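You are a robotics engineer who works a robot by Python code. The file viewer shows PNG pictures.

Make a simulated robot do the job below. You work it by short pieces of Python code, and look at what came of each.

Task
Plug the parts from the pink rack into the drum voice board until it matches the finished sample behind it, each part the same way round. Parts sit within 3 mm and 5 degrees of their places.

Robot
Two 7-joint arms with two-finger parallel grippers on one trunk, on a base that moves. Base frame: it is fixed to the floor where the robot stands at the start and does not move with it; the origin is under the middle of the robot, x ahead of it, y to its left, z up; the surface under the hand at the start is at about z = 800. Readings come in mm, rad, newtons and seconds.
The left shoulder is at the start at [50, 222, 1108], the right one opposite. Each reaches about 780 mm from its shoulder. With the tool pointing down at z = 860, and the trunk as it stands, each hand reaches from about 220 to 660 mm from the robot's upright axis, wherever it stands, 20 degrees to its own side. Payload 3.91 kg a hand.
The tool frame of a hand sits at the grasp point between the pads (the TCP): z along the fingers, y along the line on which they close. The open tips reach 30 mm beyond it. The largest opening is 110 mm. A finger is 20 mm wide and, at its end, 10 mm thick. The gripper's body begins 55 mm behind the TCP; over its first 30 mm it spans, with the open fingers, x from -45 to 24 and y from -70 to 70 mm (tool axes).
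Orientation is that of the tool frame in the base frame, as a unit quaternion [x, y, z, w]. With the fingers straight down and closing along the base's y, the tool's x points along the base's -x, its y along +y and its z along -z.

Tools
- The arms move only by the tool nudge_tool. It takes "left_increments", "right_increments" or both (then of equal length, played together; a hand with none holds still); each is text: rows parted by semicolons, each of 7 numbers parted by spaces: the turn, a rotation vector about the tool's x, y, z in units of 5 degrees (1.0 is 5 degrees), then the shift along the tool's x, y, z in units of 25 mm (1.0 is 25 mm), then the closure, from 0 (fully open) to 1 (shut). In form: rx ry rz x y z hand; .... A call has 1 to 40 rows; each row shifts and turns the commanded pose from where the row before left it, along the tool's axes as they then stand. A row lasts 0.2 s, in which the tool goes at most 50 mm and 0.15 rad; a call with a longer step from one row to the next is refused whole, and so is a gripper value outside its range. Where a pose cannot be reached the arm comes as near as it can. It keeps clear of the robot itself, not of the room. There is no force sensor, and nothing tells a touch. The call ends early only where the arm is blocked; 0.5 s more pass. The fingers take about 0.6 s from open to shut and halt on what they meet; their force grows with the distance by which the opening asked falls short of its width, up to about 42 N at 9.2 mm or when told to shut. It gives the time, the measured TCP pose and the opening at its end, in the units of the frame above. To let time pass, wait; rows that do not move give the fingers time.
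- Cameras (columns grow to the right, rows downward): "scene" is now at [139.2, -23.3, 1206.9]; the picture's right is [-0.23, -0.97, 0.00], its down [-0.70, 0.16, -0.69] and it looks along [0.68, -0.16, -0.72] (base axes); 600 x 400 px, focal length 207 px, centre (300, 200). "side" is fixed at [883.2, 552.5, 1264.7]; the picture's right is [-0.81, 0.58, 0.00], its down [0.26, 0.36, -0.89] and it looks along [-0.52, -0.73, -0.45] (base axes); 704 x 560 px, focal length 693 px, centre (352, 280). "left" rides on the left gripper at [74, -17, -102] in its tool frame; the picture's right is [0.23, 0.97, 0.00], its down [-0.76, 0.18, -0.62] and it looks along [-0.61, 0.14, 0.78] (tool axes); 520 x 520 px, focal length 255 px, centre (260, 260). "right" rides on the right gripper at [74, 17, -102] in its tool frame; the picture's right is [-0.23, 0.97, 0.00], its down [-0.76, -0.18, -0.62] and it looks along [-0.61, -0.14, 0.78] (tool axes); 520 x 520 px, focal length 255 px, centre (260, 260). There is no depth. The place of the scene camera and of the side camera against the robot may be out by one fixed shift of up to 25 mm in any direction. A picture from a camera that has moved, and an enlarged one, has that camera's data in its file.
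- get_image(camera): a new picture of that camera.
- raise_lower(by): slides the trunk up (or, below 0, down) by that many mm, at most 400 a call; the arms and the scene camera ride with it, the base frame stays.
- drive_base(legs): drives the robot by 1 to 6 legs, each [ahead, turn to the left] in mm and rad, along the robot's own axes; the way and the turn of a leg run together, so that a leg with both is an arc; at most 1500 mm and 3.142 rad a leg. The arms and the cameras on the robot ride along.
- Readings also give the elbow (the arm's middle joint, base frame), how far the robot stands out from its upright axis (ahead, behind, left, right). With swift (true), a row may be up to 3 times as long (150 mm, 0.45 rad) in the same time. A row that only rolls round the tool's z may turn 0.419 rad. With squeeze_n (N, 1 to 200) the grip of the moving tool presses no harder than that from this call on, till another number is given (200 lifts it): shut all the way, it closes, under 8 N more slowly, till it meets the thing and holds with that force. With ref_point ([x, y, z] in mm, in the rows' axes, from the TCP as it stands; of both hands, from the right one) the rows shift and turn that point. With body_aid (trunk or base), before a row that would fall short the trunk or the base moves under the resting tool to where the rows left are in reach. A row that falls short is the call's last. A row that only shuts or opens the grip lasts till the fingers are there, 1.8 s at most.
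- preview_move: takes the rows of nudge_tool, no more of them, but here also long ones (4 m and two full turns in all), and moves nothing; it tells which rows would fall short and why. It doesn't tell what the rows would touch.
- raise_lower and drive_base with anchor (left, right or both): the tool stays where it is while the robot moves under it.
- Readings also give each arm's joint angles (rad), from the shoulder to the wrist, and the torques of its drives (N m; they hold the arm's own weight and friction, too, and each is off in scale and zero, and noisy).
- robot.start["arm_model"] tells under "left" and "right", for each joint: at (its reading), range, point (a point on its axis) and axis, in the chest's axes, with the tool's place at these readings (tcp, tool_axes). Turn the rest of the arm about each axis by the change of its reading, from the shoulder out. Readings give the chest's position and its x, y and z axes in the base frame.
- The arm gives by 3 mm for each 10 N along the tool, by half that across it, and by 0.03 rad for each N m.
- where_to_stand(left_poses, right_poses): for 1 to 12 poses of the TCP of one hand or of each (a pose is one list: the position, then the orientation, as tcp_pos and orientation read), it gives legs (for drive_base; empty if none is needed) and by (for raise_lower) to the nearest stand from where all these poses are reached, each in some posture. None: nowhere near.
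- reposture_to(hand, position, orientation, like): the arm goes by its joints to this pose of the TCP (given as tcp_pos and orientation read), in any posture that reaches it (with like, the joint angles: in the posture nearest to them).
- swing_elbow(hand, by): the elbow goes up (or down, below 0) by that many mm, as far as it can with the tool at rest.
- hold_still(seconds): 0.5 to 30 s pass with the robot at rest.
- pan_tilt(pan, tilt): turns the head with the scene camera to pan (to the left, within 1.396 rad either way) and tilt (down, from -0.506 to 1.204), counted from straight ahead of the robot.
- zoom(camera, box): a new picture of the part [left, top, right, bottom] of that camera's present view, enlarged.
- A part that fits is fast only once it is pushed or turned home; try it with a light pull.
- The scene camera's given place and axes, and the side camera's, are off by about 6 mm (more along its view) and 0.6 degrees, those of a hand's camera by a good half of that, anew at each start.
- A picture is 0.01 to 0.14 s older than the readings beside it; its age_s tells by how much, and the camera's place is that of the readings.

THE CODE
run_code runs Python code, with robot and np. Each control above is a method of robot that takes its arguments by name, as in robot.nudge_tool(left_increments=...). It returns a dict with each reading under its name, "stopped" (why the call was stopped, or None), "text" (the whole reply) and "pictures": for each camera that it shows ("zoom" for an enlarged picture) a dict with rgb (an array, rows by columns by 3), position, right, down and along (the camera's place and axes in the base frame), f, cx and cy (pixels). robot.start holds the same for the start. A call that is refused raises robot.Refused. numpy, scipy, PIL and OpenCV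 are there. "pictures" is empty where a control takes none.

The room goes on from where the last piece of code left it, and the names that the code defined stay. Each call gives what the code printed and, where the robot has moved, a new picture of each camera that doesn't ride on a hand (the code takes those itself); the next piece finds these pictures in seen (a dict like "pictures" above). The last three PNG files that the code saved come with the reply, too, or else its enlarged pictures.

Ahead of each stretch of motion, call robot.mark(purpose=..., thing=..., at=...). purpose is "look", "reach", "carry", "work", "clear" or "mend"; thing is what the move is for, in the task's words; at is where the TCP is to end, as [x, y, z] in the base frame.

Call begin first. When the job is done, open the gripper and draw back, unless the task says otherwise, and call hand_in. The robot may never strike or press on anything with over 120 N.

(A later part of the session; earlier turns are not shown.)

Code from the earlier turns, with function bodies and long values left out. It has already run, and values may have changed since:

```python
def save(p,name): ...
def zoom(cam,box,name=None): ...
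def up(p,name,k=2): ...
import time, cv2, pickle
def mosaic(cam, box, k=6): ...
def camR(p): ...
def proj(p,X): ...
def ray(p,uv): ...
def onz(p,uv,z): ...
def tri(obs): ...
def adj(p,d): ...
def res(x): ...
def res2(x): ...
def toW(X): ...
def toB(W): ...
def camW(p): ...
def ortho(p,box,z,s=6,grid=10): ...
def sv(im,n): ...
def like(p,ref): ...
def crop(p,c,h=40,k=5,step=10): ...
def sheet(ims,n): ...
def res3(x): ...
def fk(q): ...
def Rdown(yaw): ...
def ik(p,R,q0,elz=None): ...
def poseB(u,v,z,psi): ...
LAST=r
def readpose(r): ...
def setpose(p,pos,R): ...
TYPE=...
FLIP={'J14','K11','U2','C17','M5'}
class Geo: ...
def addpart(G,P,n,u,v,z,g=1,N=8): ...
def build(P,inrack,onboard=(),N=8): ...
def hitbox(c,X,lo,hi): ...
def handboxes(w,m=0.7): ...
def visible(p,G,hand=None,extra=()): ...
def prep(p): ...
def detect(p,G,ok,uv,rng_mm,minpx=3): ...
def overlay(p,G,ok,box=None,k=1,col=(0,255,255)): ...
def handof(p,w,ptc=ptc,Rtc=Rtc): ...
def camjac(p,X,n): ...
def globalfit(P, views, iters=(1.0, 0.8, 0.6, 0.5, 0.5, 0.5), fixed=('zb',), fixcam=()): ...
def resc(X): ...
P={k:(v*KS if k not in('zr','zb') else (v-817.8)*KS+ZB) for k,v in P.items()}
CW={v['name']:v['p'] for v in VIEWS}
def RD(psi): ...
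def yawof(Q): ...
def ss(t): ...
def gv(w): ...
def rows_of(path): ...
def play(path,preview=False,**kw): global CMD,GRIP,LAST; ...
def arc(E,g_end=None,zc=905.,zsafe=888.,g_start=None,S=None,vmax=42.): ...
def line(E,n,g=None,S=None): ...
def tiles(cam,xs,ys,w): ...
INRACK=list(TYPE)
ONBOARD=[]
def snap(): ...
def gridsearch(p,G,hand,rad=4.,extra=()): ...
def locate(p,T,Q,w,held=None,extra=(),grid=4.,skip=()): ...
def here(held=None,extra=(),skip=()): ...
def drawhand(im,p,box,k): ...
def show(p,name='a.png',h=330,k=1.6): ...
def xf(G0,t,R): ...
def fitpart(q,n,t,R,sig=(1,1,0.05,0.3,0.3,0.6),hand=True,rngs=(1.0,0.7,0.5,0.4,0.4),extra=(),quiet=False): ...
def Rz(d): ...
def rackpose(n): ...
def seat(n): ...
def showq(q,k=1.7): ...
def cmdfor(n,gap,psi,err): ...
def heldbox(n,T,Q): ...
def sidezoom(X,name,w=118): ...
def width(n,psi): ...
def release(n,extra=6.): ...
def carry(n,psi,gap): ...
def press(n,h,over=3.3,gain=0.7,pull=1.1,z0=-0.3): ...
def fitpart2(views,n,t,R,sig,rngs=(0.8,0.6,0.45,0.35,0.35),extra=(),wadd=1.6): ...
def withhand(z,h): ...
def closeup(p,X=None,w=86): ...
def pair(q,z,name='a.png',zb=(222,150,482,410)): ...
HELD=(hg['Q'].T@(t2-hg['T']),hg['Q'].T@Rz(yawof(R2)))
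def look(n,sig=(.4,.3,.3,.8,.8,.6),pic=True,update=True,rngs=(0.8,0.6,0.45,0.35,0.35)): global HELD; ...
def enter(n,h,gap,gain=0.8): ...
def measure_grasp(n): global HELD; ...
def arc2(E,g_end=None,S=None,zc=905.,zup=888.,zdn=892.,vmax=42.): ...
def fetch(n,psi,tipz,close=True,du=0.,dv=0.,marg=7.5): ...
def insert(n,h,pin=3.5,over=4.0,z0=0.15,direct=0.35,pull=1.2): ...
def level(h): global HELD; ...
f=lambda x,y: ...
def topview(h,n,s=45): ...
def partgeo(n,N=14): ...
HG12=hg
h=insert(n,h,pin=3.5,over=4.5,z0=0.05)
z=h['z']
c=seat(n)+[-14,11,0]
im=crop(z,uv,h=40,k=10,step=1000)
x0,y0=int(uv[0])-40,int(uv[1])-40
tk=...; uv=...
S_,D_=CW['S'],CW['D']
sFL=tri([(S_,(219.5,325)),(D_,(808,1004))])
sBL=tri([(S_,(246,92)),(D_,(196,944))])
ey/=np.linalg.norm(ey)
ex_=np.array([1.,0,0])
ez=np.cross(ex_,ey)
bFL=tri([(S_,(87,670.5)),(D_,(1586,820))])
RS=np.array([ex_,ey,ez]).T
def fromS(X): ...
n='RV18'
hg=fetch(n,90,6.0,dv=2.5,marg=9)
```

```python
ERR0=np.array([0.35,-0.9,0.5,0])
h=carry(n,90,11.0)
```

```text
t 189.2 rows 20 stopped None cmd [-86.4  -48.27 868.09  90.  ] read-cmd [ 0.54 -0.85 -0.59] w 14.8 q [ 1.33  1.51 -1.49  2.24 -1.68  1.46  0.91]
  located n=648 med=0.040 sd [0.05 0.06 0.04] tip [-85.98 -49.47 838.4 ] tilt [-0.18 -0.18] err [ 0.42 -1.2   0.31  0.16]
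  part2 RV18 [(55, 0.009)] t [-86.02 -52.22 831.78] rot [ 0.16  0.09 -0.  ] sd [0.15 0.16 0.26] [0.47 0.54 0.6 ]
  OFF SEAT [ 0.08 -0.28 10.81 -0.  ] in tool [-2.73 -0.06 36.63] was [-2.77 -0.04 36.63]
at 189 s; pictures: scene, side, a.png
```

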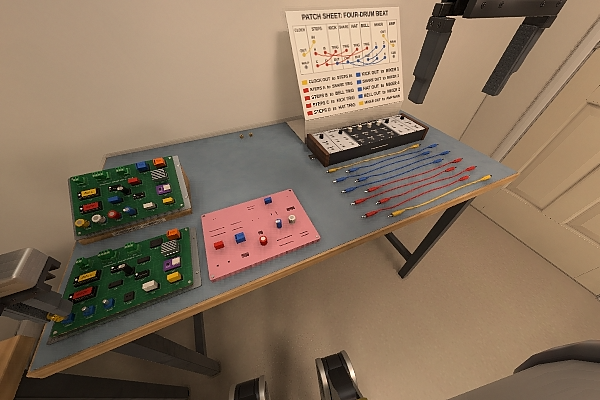

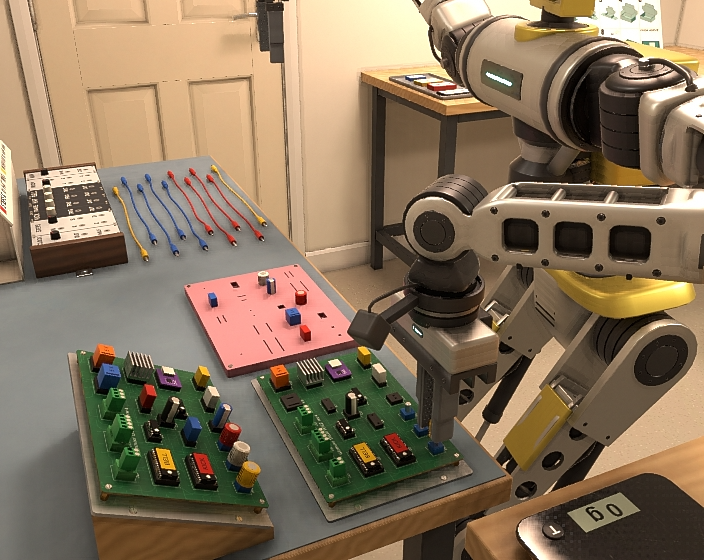

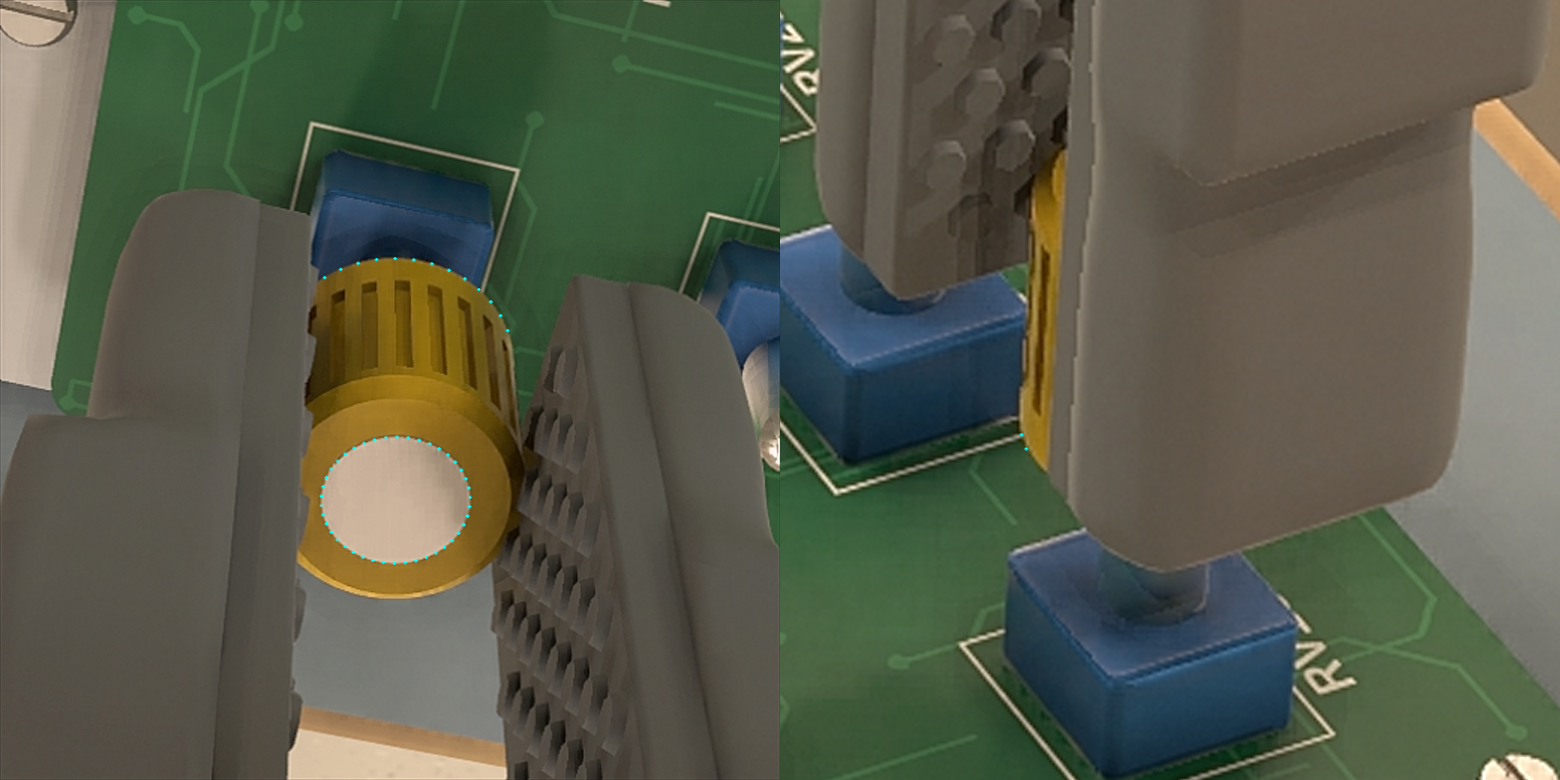

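```python
h=insert(n,h,pin=8.7,over=4.2,z0=0.0,direct=0.1)
```

```text
t 190.2 rows 4 stopped None cmd [-86.45 -48.12 864.48  90.  ] read-cmd [-0.12 -1.56 -0.58] w 14.8 q [ 1.32  1.51 -1.49  2.23 -1.68  1.45  0.91]
  located n=655 med=0.046 sd [0.05 0.05 0.04] tip [-86.42 -49.08 834.94] tilt [-0.18 -0.25] err [ 0.02 -0.96  0.46  0.15]
  part2 RV18 [(55, 0.006)] t [-86.47 -51.81 828.31] rot [ 0.24  0.1  -0.02] sd [0.15 0.16 0.26] [0.47 0.54 0.6 ]
  OFF SEAT [-0.37  0.13  7.35 -0.02] in tool [-2.71 -0.08 36.63] was [-2.73 -0.06 36.63]
t 192.9 rows 12 stopped None cmd [-86.26 -48.19 858.33  90.  ] read-cmd [ 0.87 -2.67 -0.43] w 14.8 q [ 1.3   1.5  -1.5   2.23 -1.7   1.43  0.92]
  located n=624 med=0.045 sd [0.05 0.05 0.04] tip [-86.11 -49.12 827.64] tilt [-0.17 -0.11] err [ 0.15 -0.93 -0.69  0.17]
  part2 RV18 [(55, 0.006)] t [-86.18 -51.84 821.02] rot [0.27 0.26 0.01] sd [0.15 0.16 0.26] [0.47 0.54 0.6 ]
  OFF SEAT [-0.08  0.1   0.05  0.01] in tool [-2.7  -0.09 36.63] was [-2.71 -0.08 36.63]
at 193 s; pictures: scene, side, a.png
```

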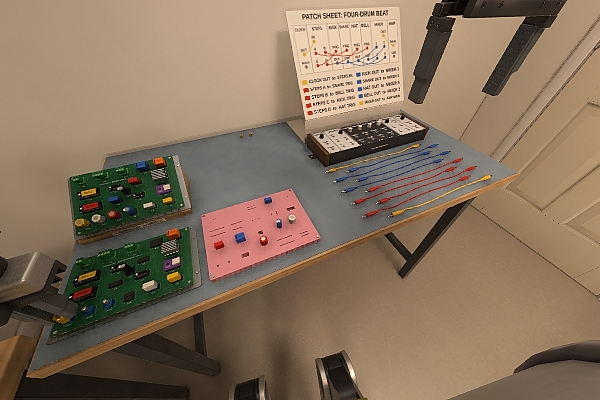

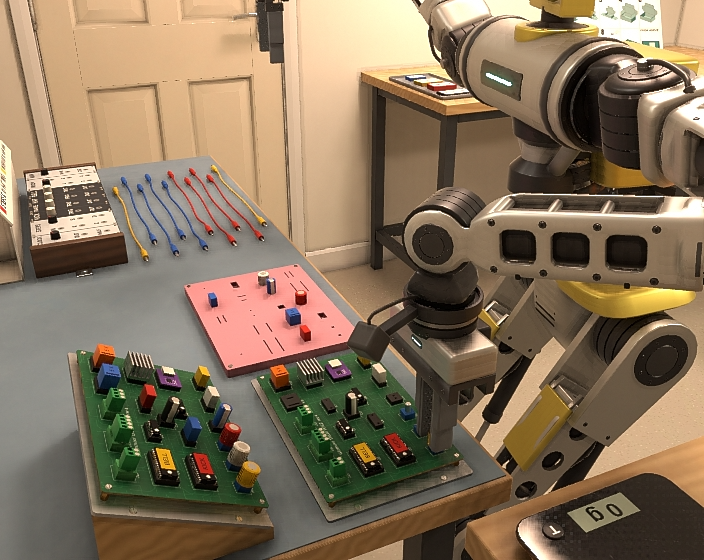

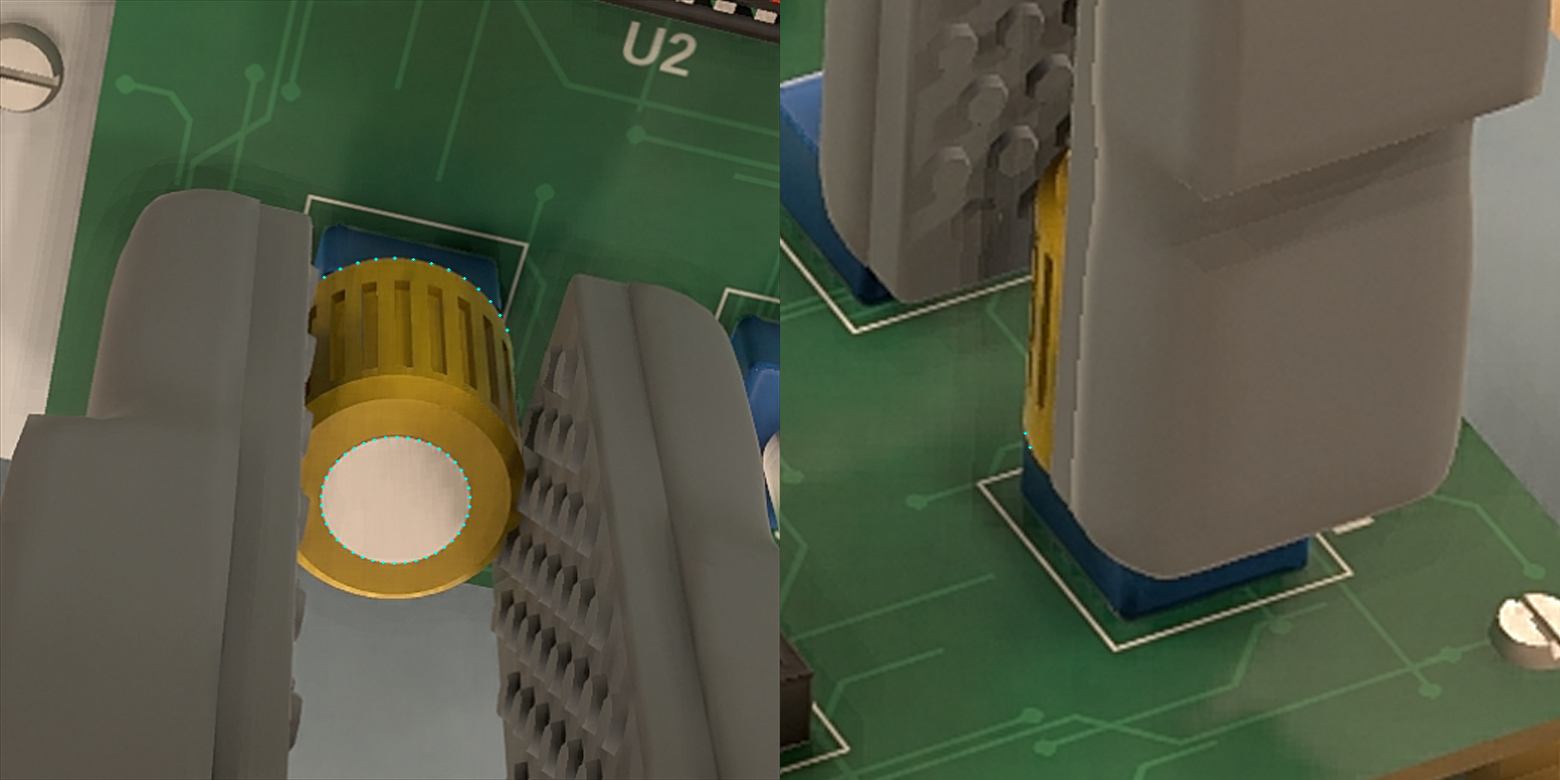

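```python
release('RV18',extra=5.)
n='C7'; ERR0=np.array([0.3,-0.4,0.1,0])
hg=fetch(n,0,5.0,du=1.0); level(hg); HG7=hg
assert abs(LAST['left_width']-7.8)<1.2
ERR0=np.array([0.2,-0.4,0.2,0])
h=carry(n,0,5.2)
```

```text
t 193.5 rows 1 stopped None cmd [-86.26 -48.19 858.33  90.  ] read-cmd [ 1.27 -1.67  1.07] w 20.6 q [ 1.31  1.5  -1.5   2.24 -1.7   1.43  0.92]
t 198.7 rows 24 stopped None cmd [166.46 -10.45 847.32   0.  ] read-cmd [ 0.8  -2.57 -0.62] w 7.5 q [ 1.34  0.59 -1.54  1.9  -1.78  1.54 -0.09]
  located n=200 med=0.042 sd [0.06 0.09 0.05] tip [166.21 -11.02 818.16] tilt [-0.08  0.18] err [-0.25 -0.57  0.84 -0.08]
  part2 C7 [(31, 0.072), (38, 0.13)] t [165.65 -10.96 812.67] rot [ 0.01  0.86 -0.12] sd [0.11 0.13 0.07] [0.74 0.43 0.52]
  moved in rack [-0.11 -0.11  0.25]
  in tool [-0.55 -0.07 35.49]
t 202.0 rows 16 stopped None cmd [ 20.18  18.42 859.45   0.04] read-cmd [-0.04 -2.08  0.75] w 7.5 q [ 1.33  1.04 -1.49  1.99 -1.73  1.5  -0.45]
  located n=415 med=0.025 sd [0.07 0.08 0.03] tip [ 19.67  17.14 830.45] tilt [-0.11  0.06] err [-0.51 -1.28  1.   -0.07]
  part2 C7 [(31, 0.107), (34, 0.101)] t [ 19.38  17.26 825.28] rot [-0.02 -0.33 -0.22] sd [0.11 0.14 0.09] [0.76 0.51 0.54]
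  OFF SEAT [-0.45 -0.83  6.32 -0.22] in tool [-0.29 -0.13 35.17] was [-0.55 -0.07 35.49]
at 202 s; pictures: scene, side, b.png, a.png
```

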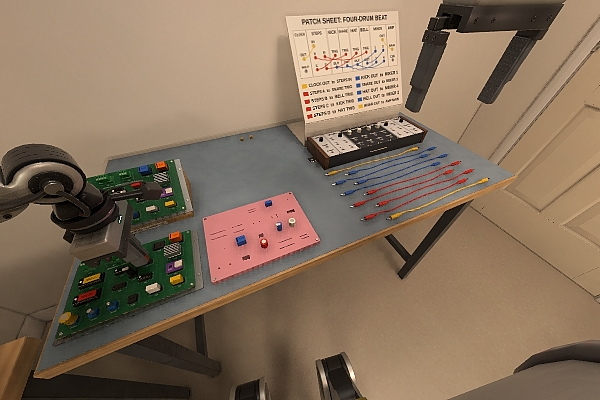

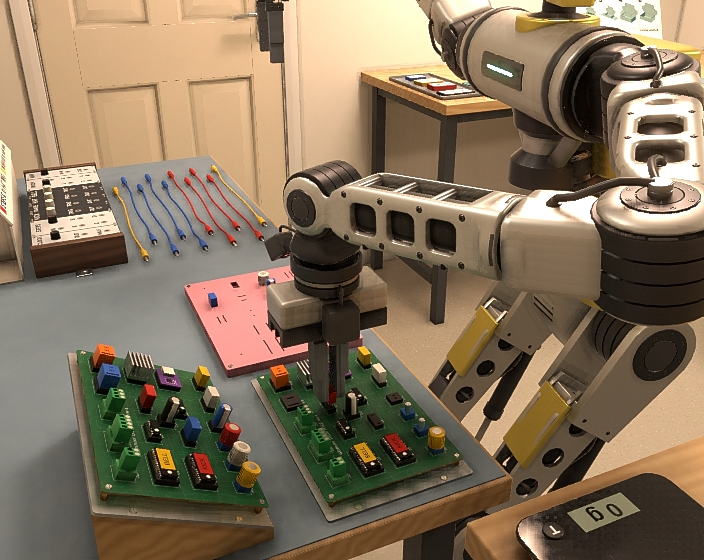

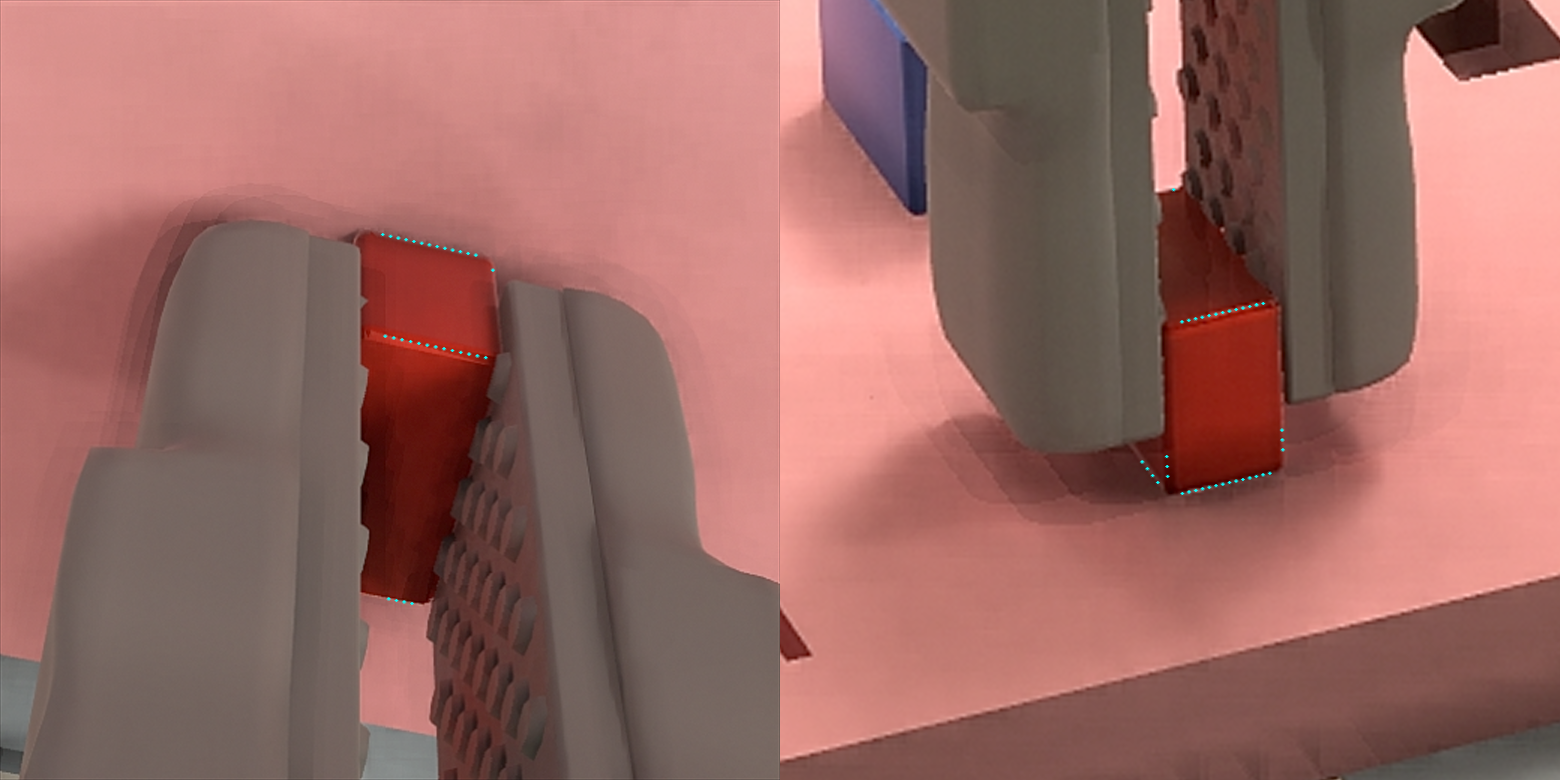

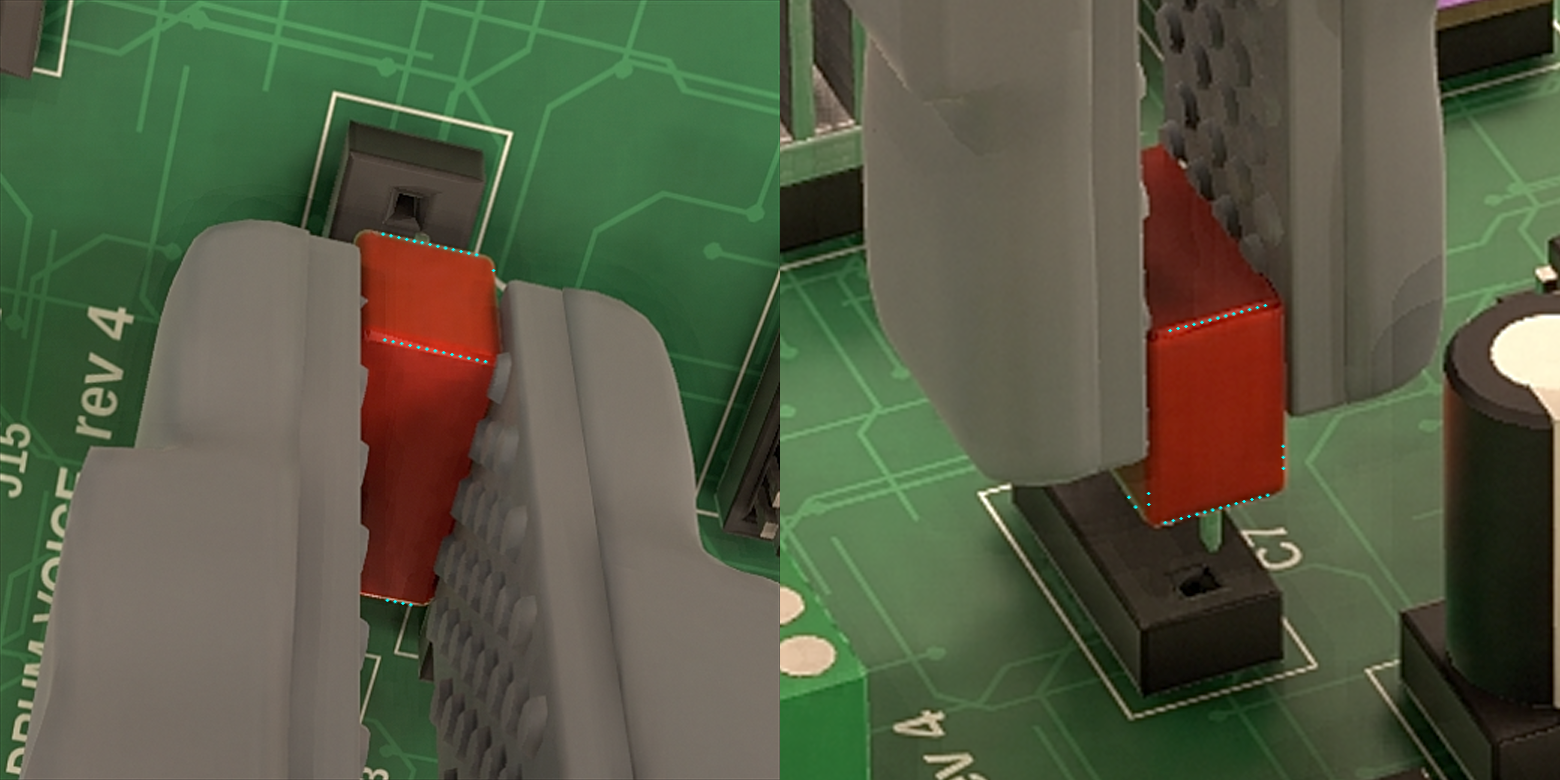

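```python
h=enter(n,h,2.2,gain=0.68)
if h['off'][2]<3.3 and np.abs(h['off'][:2]).max()<0.7: h=press(n,h,over=3.8,gain=0.5,pull=1.2,z0=0.3)
```

```text
t 203.3 rows 4 stopped None cmd [ 20.49  18.99 855.33   0.19] read-cmd [-0.44 -1.23 -0.43] w 7.5 q [ 1.32  1.04 -1.5   1.98 -1.74  1.49 -0.44]
  located n=408 med=0.024 sd [0.07 0.07 0.02] tip [ 20.18  17.8  826.18] tilt [0.   0.05] err [-0.3  -1.19  0.85  0.28]
  part2 C7 [(31, 0.07), (33, 0.063)] t [ 20.11  18.01 821.31] rot [ 0.06 -0.86  0.2 ] sd [0.1  0.15 0.08] [0.75 0.42 0.54]
  OFF SEAT [ 0.28 -0.08  2.36  0.2 ] in tool [-0.07 -0.22 34.86] was [-0.29 -0.13 35.17]
t 205.3 rows 9 stopped None cmd [ 20.35  19.03 854.47   0.09] read-cmd [ 0.09 -1.19 -0.37] w 7.5 q [ 1.32  1.04 -1.49  1.98 -1.74  1.49 -0.45]
  located n=403 med=0.025 sd [0.07 0.07 0.02] tip [ 20.2   18.12 824.58] tilt [-0.13  0.08] err [-0.15 -0.9   0.11  0.36]
  part2 C7 [(31, 0.029), (22, 0.05)] t [ 20.14  18.29 819.72] rot [-0.06 -1.12  0.2 ] sd [0.12 0.16 0.09] [0.76 0.4  0.53]
  OFF SEAT [0.31 0.2  0.77 0.2 ] in tool [-0.05 -0.18 34.86] was [-0.07 -0.22 34.86]
at 205 s; pictures: scene, side, a.png
```

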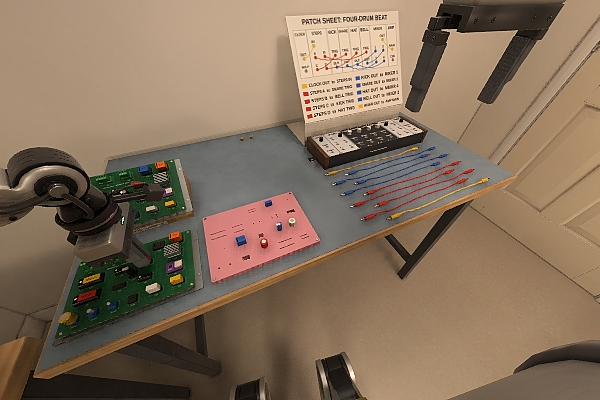

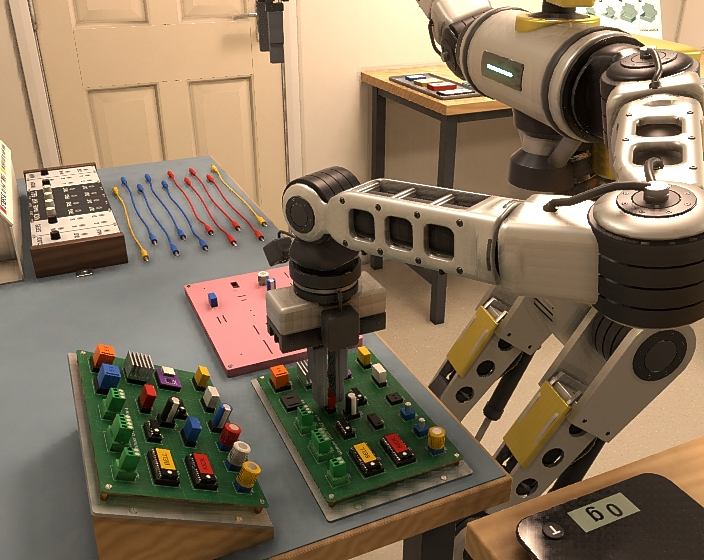

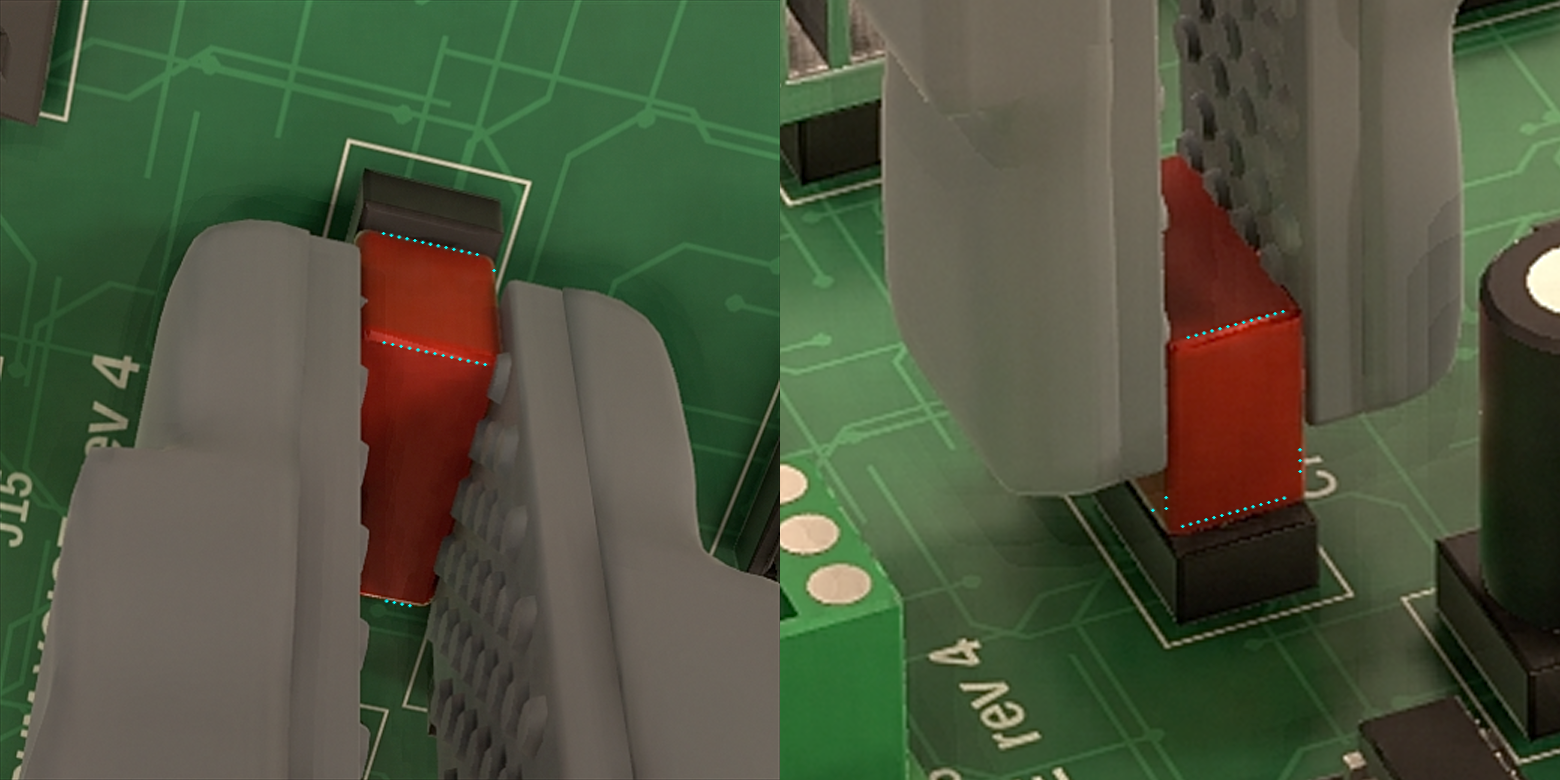

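```python
sv(ortho(HG7,(140,-70,245,85),P['zr'],s=8,grid=5),'a.png')
for m in('U2','M5','J15','U1','U3','U4','J13','J14','K11','H12'): print(m,round(P['r.'+m+'.u'],2),round(P['r.'+m+'.v'],2))
```

```text
U2 165.69 31.11
M5 210.8 31.13
J15 210.8 -52.93
U1 300.85 -52.87
U3 255.71 73.18
U4 345.73 -52.85
J13 255.76 -10.92
J14 345.73 31.13
K11 300.8 31.08
H12 165.79 -52.91
at 205 s; pictures: a.png
```

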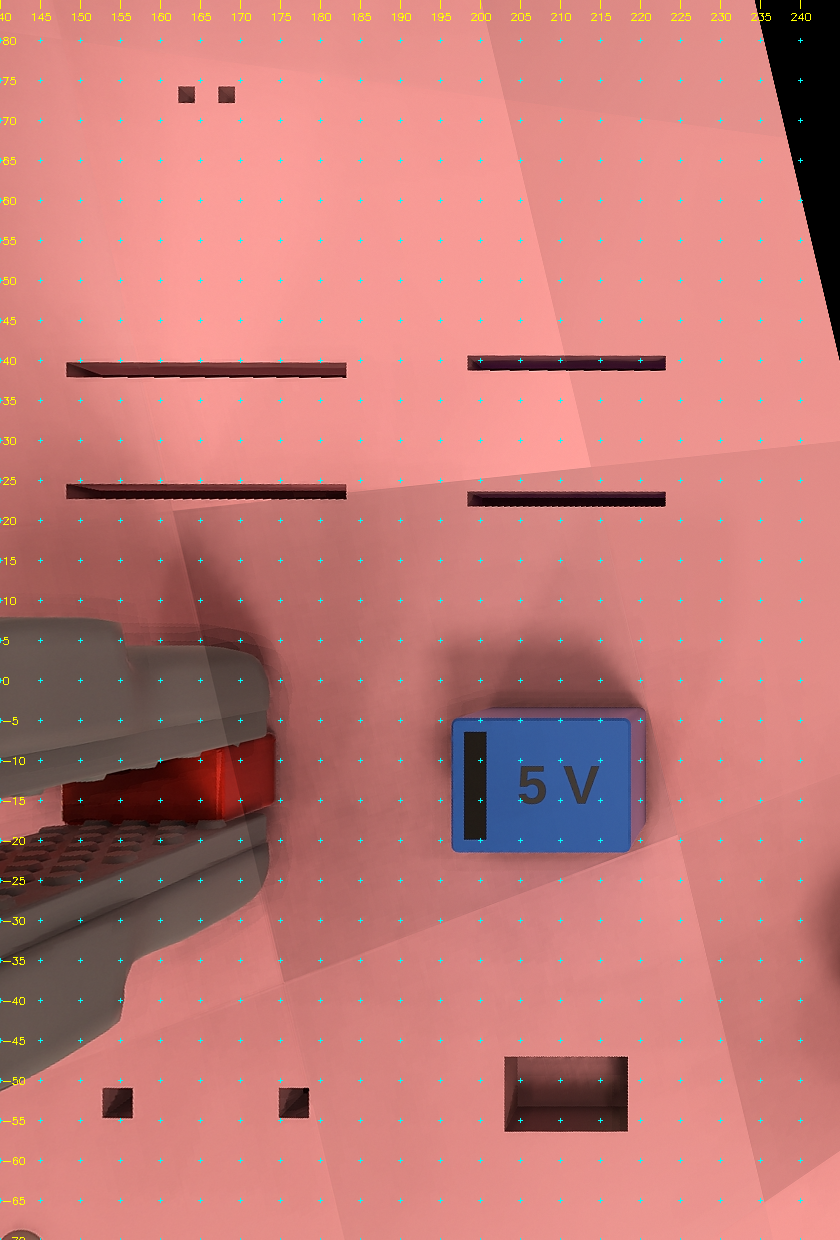

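```python
_build0=build
def build(P,inrack,onboard=(),N=8):
    G=_build0(P,inrack,onboard,N); H=Geo(); z=P['zr']
    for m,t in TYPE.items():
        if m in inrack or m not in ONBOARD: continue
        u,v=P['r.'+m+'.u'],P['r.'+m+'.v']; g=-1 if m in FLIP else 1
        if t in('dipL','dipS','dac'):
            a,b={'dipL':(17.5,7.62),'dipS':(9.88,3.81),'dac':(12.35,8.5)}[t]
            for s_ in(-1,1): H.rect((u,v+s_*b,z),a,0.9,6,'rack',which='u'); H.rect((u,v+s_*b,z),a,0.7,3,'rack',which='v')
        elif t in('ecap','sink','box'):
            a,b={'ecap':(2.5,1.05),'sink':(11,1.85),'box':(7.5,1.05)}[t]
            for s_ in(-1,1): H.rect((u+s_*a,v,z),b,b,3,'rack')
        elif t in('t2','t3','t4'): H.rect((u,v+g*1.22,z),int(t[1])*2.54+.08,4.68,8,'rack')
    if H.X:
        H.done()
        for a in('X','T','N1','N2','kind','own'): setattr(G,a,np.concatenate([getattr(G,a),getattr(H,a)]))
    return G
_look1=look
def look(n,**kw):
    kw.setdefault('update',False); kw.setdefault('sig',(.3,.2,.1,.4,.4,.6)); return _look1(n,**kw)
def measure_grasp(n):
    global HELD
    t,R=rackpose(n); h=here(held=n); q=closeup(h,t+[0,0,3]); z=withhand(sidezoom(t+[0,0,3],None),h)
    y=h['Q'][:,1]; t0=t-y*((t-h['tip'])@y); sg=np.where(np.abs(y[:2])>.7,0.15,0.5)
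    t2,R2=fitpart2([q,z],n,t0,R,sig=(*sg,0.04,.4,.4,.6),extra=[b for b in h['G'].boxes if b[6][:2]=='p.']); print('  moved in rack',t2-t)
    HELD=(h['Q'].T@(t2-h['T']),h['Q'].T@R2); print('  in tool',HELD[0]); pair(q,z,'b.png'); h['q']=q
    return h
release('C7')
n='K10'; ERR0=np.array([0.1,-0.7,0.4,0])
hg=fetch(n,0,5.5); level(hg)
assert abs(LAST['left_width']-13.9)<1.3
ERR0=np.array([-0.05,-1.0,0.7,0])
h=carry(n,0,5.2)
```

```text
t 205.9 rows 1 stopped None cmd [ 20.35  19.03 854.47   0.09] read-cmd [-0.48 -1.41  0.33] w 14.7 q [ 1.32  1.04 -1.49  1.98 -1.74  1.49 -0.45]
t 209.8 rows 18 stopped None cmd [210.71 -10.23 847.52   0.  ] read-cmd [ 0.78 -2.18 -0.62] w 13.8 q [ 1.34  0.45 -1.54  1.8  -1.79  1.55 -0.04]
  located n=308 med=0.031 sd [0.06 0.05 0.03] tip [210.88 -11.35 818.26] tilt [-0.02  0.04] err [ 0.17 -1.12  0.74 -0.02]
  part2 K10 [(65, 0.088), (61, 0.049)] t [210.77 -11.27 812.42] rot [-0.    0.28 -0.12] sd [0.07 0.09 0.03] [0.36 0.26 0.41]
  moved in rack [-0.05 -0.34  0.01]
  in tool [-0.11 -0.08 35.83]
t 213.5 rows 17 stopped None cmd [ 41.98  53.02 859.28   0.1 ] read-cmd [ 0.11 -0.93  0.12] w 13.8 q [ 1.35  0.92 -1.49  1.82 -1.73  1.51 -0.49]
  located n=364 med=0.032 sd [0.09 0.05 0.04] tip [ 41.67  52.41 829.24] tilt [-0.11  0.02] err [-0.31 -0.61 -0.04 -0.12]
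  part2 K10 [(65, 0.105), (72, 0.046)] t [ 41.66  52.51 823.59] rot [-0.15  0.48 -0.17] sd [0.07 0.1  0.05] [0.36 0.25 0.42]
  OFF SEAT [-0.17  0.41  4.64 -0.17] in tool [-0.02 -0.11 35.65] was [-0.11 -0.08 35.83]
at 214 s; pictures: scene, side, b.png, a.png
```

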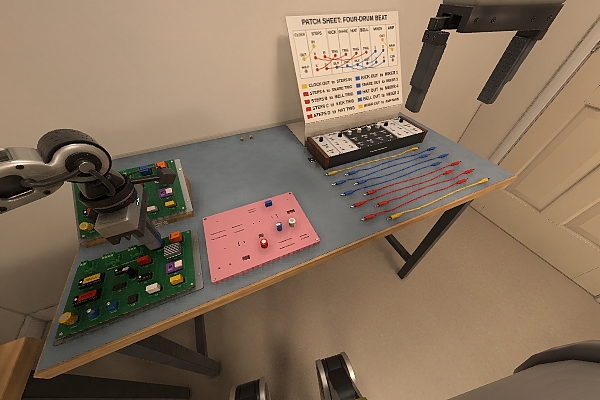

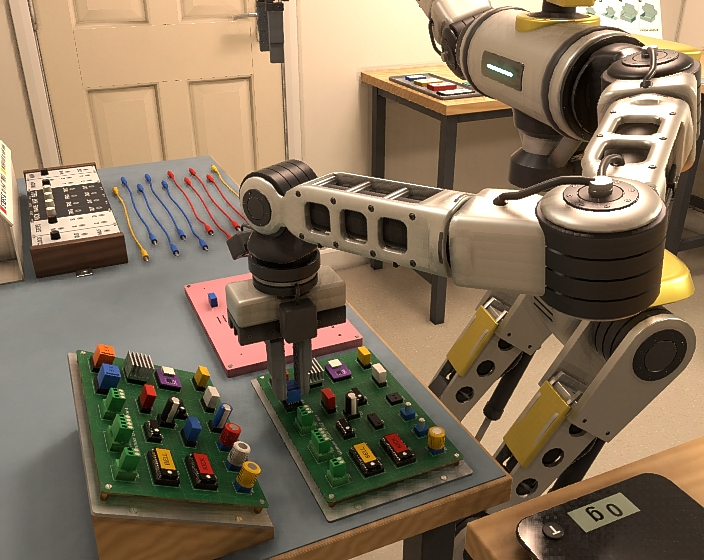

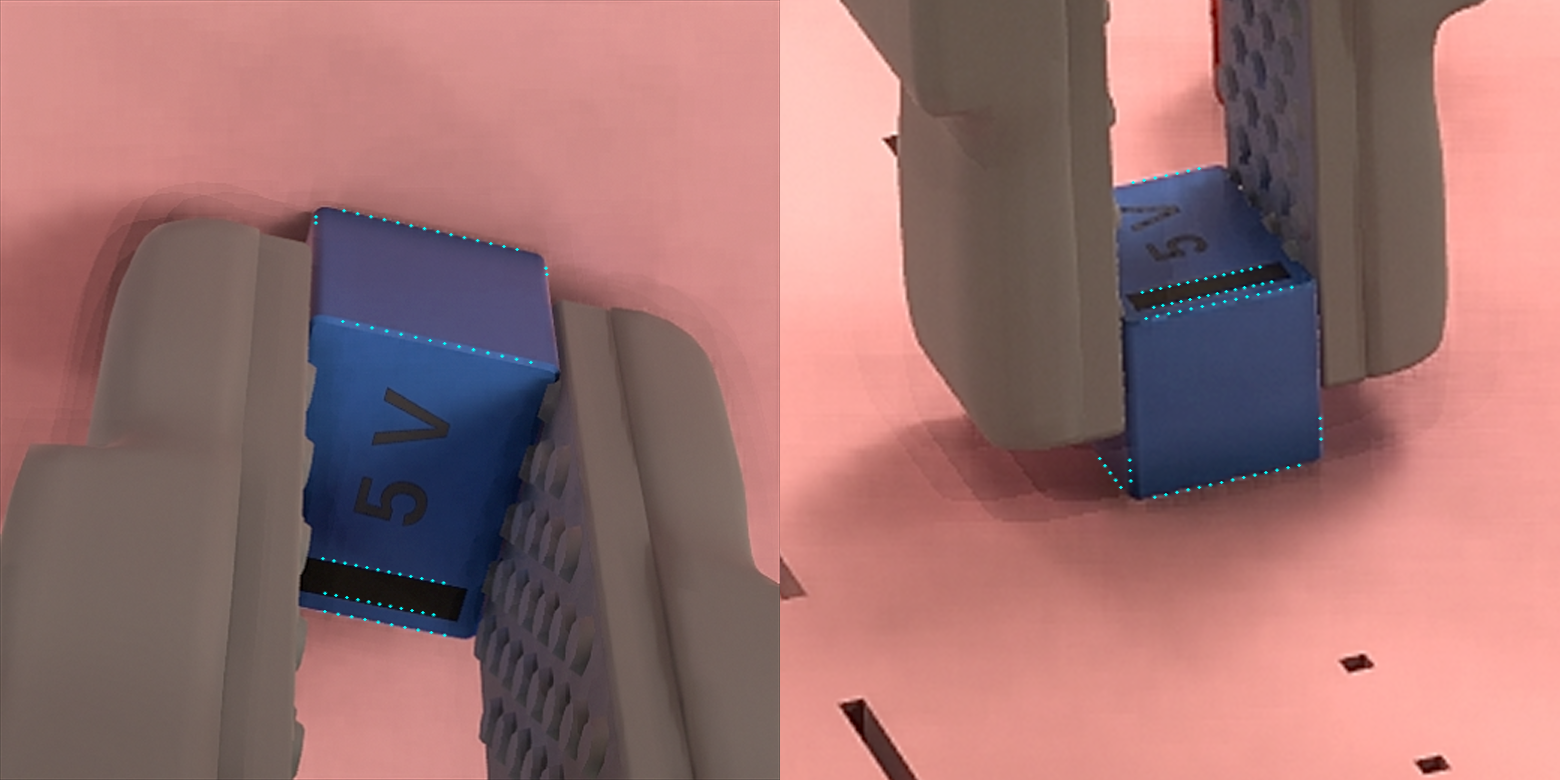

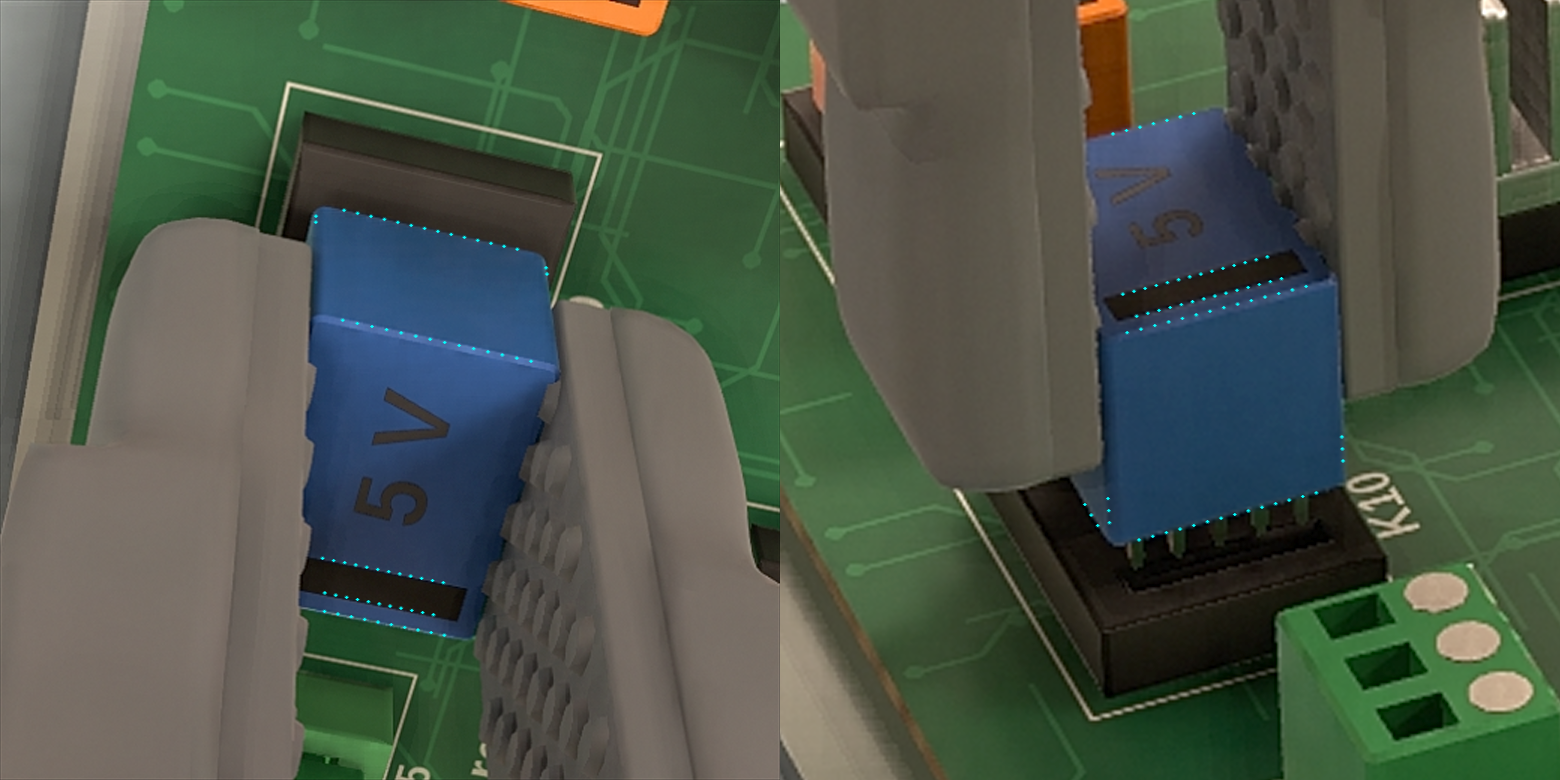

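```python
h=insert(n,h,pin=3.5,over=4.2,z0=0.15,direct=0.45,pull=1.4)
```

```text
t 215.8 rows 10 stopped None cmd [ 42.07  52.81 856.18   0.18] read-cmd [-0.93 -1.03 -2.78] w 13.8 q [ 1.34  0.92 -1.49  1.83 -1.74  1.5  -0.48]
  located n=332 med=0.027 sd [0.09 0.06 0.05] tip [ 41.83  52.13 824.7 ] tilt [-0.06 -0.03] err [-0.24 -0.69 -1.49  0.27]
  part2 K10 [(65, 0.105), (69, 0.036)] t [ 41.81  52.23 819.05] rot [-0.1   0.44  0.31] sd [0.07 0.1  0.05] [0.36 0.26 0.42]
  OFF SEAT [-0.01  0.13  0.1   0.31] in tool [-0.02 -0.11 35.65] was [-0.11 -0.08 35.83]
at 216 s; pictures: scene, side, a.png
```

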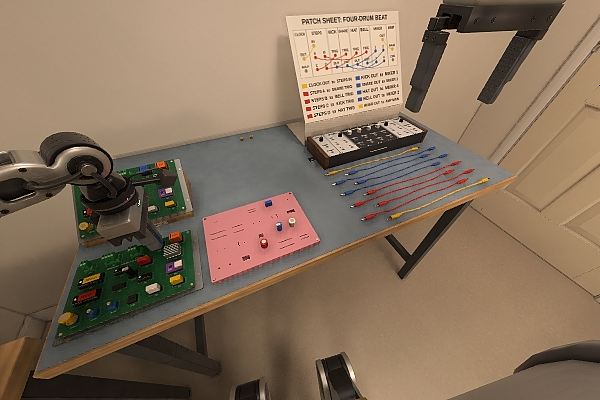

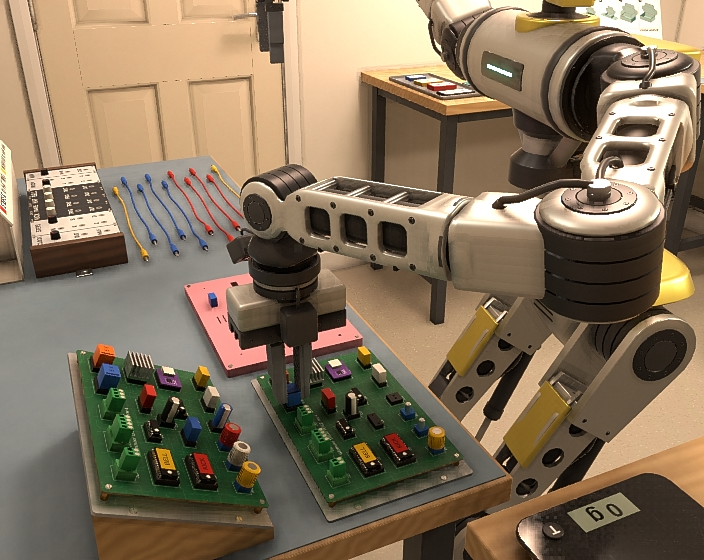

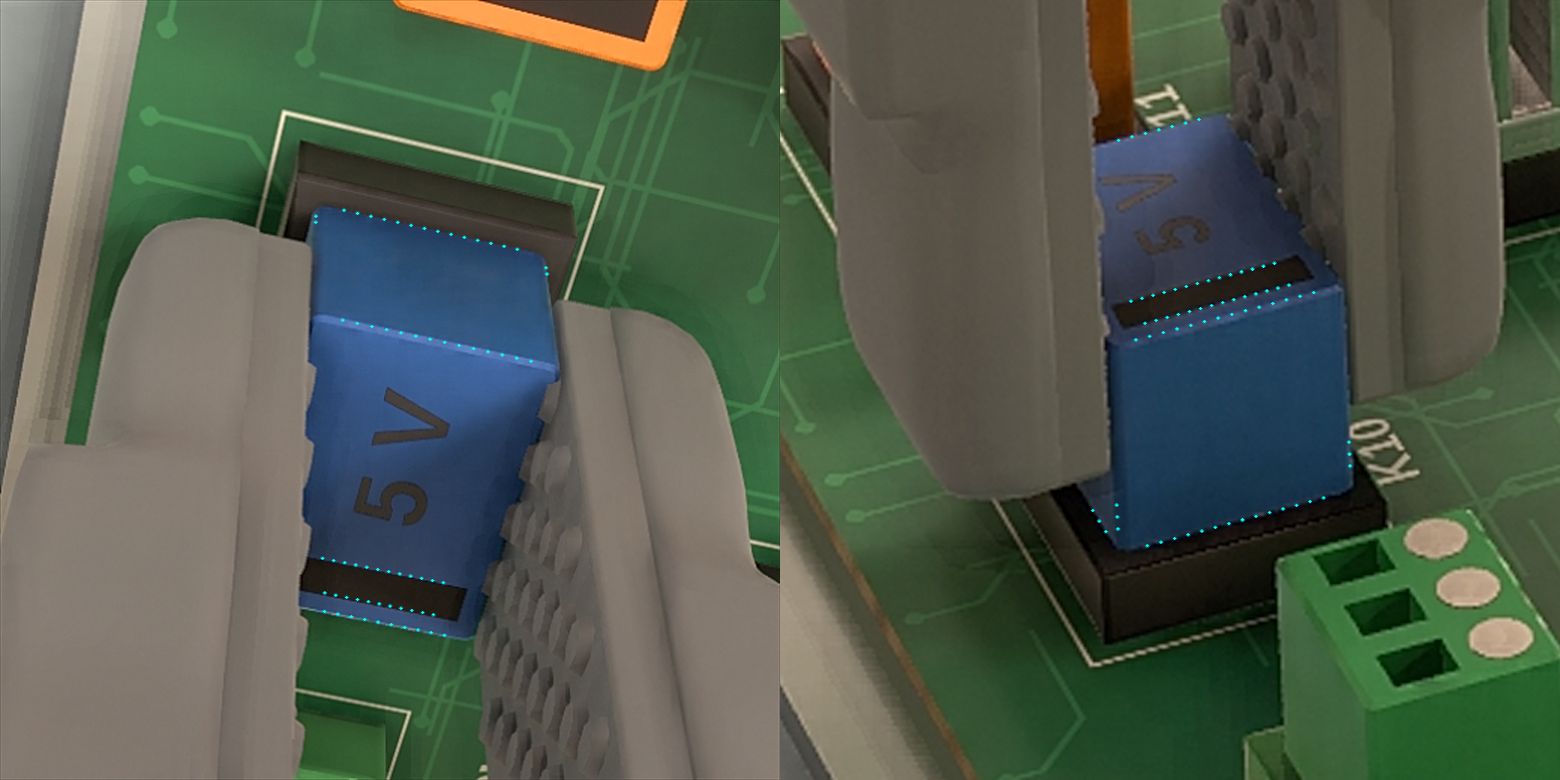

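```python
release('K10')
n='C6'; ERR0=np.array([0.2,-0.6,0.2,0])
hg=fetch(n,0,6.0,du=-1.2); level(hg)
assert abs(LAST['left_width']-7.8)<1.2
ERR0=np.array([-0.1,-0.9,0.4,0])
h=carry(n,0,5.2)
```

```text
t 216.4 rows 1 stopped None cmd [ 42.07  52.81 856.18   0.18] read-cmd [-0.81 -1.62 -0.48] w 20.6 q [ 1.34  0.92 -1.49  1.83 -1.73  1.51 -0.48]
t 220.7 rows 20 stopped None cmd [299.39  73.75 848.22   0.  ] read-cmd [-0.28 -1.49  1.48] w 7.5 q [ 1.4   0.07 -1.54  1.13 -1.73  1.52 -0.33]
  located n=328 med=0.031 sd [0.05 0.07 0.04] tip [300.06  73.47 818.81] tilt [-0.1   0.06] err [ 0.67 -0.28  0.59 -0.04]
  part2 C6 [(37, 0.081), (30, 0.22)] t [300.74  73.58 812.42] rot [-0.03  0.13 -0.03] sd [0.09 0.09 0.04] [0.4  0.33 0.5 ]
  moved in rack [-0.05  0.43  0.01]
  in tool [ 0.68 -0.12 36.38]
t 225.6 rows 23 stopped None cmd [-24.74 -15.15 860.14  -0.01] read-cmd [ 0.71 -2.63 -0.34] w 7.5 q [ 1.3   1.24 -1.47  2.14 -1.73  1.49 -0.5 ]
  located n=591 med=0.034 sd [0.08 0.08 0.03] tip [-24.66 -16.41 831.09] tilt [0.02 0.05] err [ 0.08 -1.25  0.95  0.  ]
  part2 C6 [(35, 0.039), (10, 0.228)] t [-23.75 -16.25 824.71] rot [ 0.1  -0.02 -0.13] sd [0.09 0.13 0.09] [0.4  0.32 0.53]
  OFF SEAT [ 0.4  -0.32  5.75 -0.13] in tool [ 0.91 -0.15 36.38] was [ 0.68 -0.12 36.38]
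at 226 s; pictures: scene, side, b.png, a.png
```

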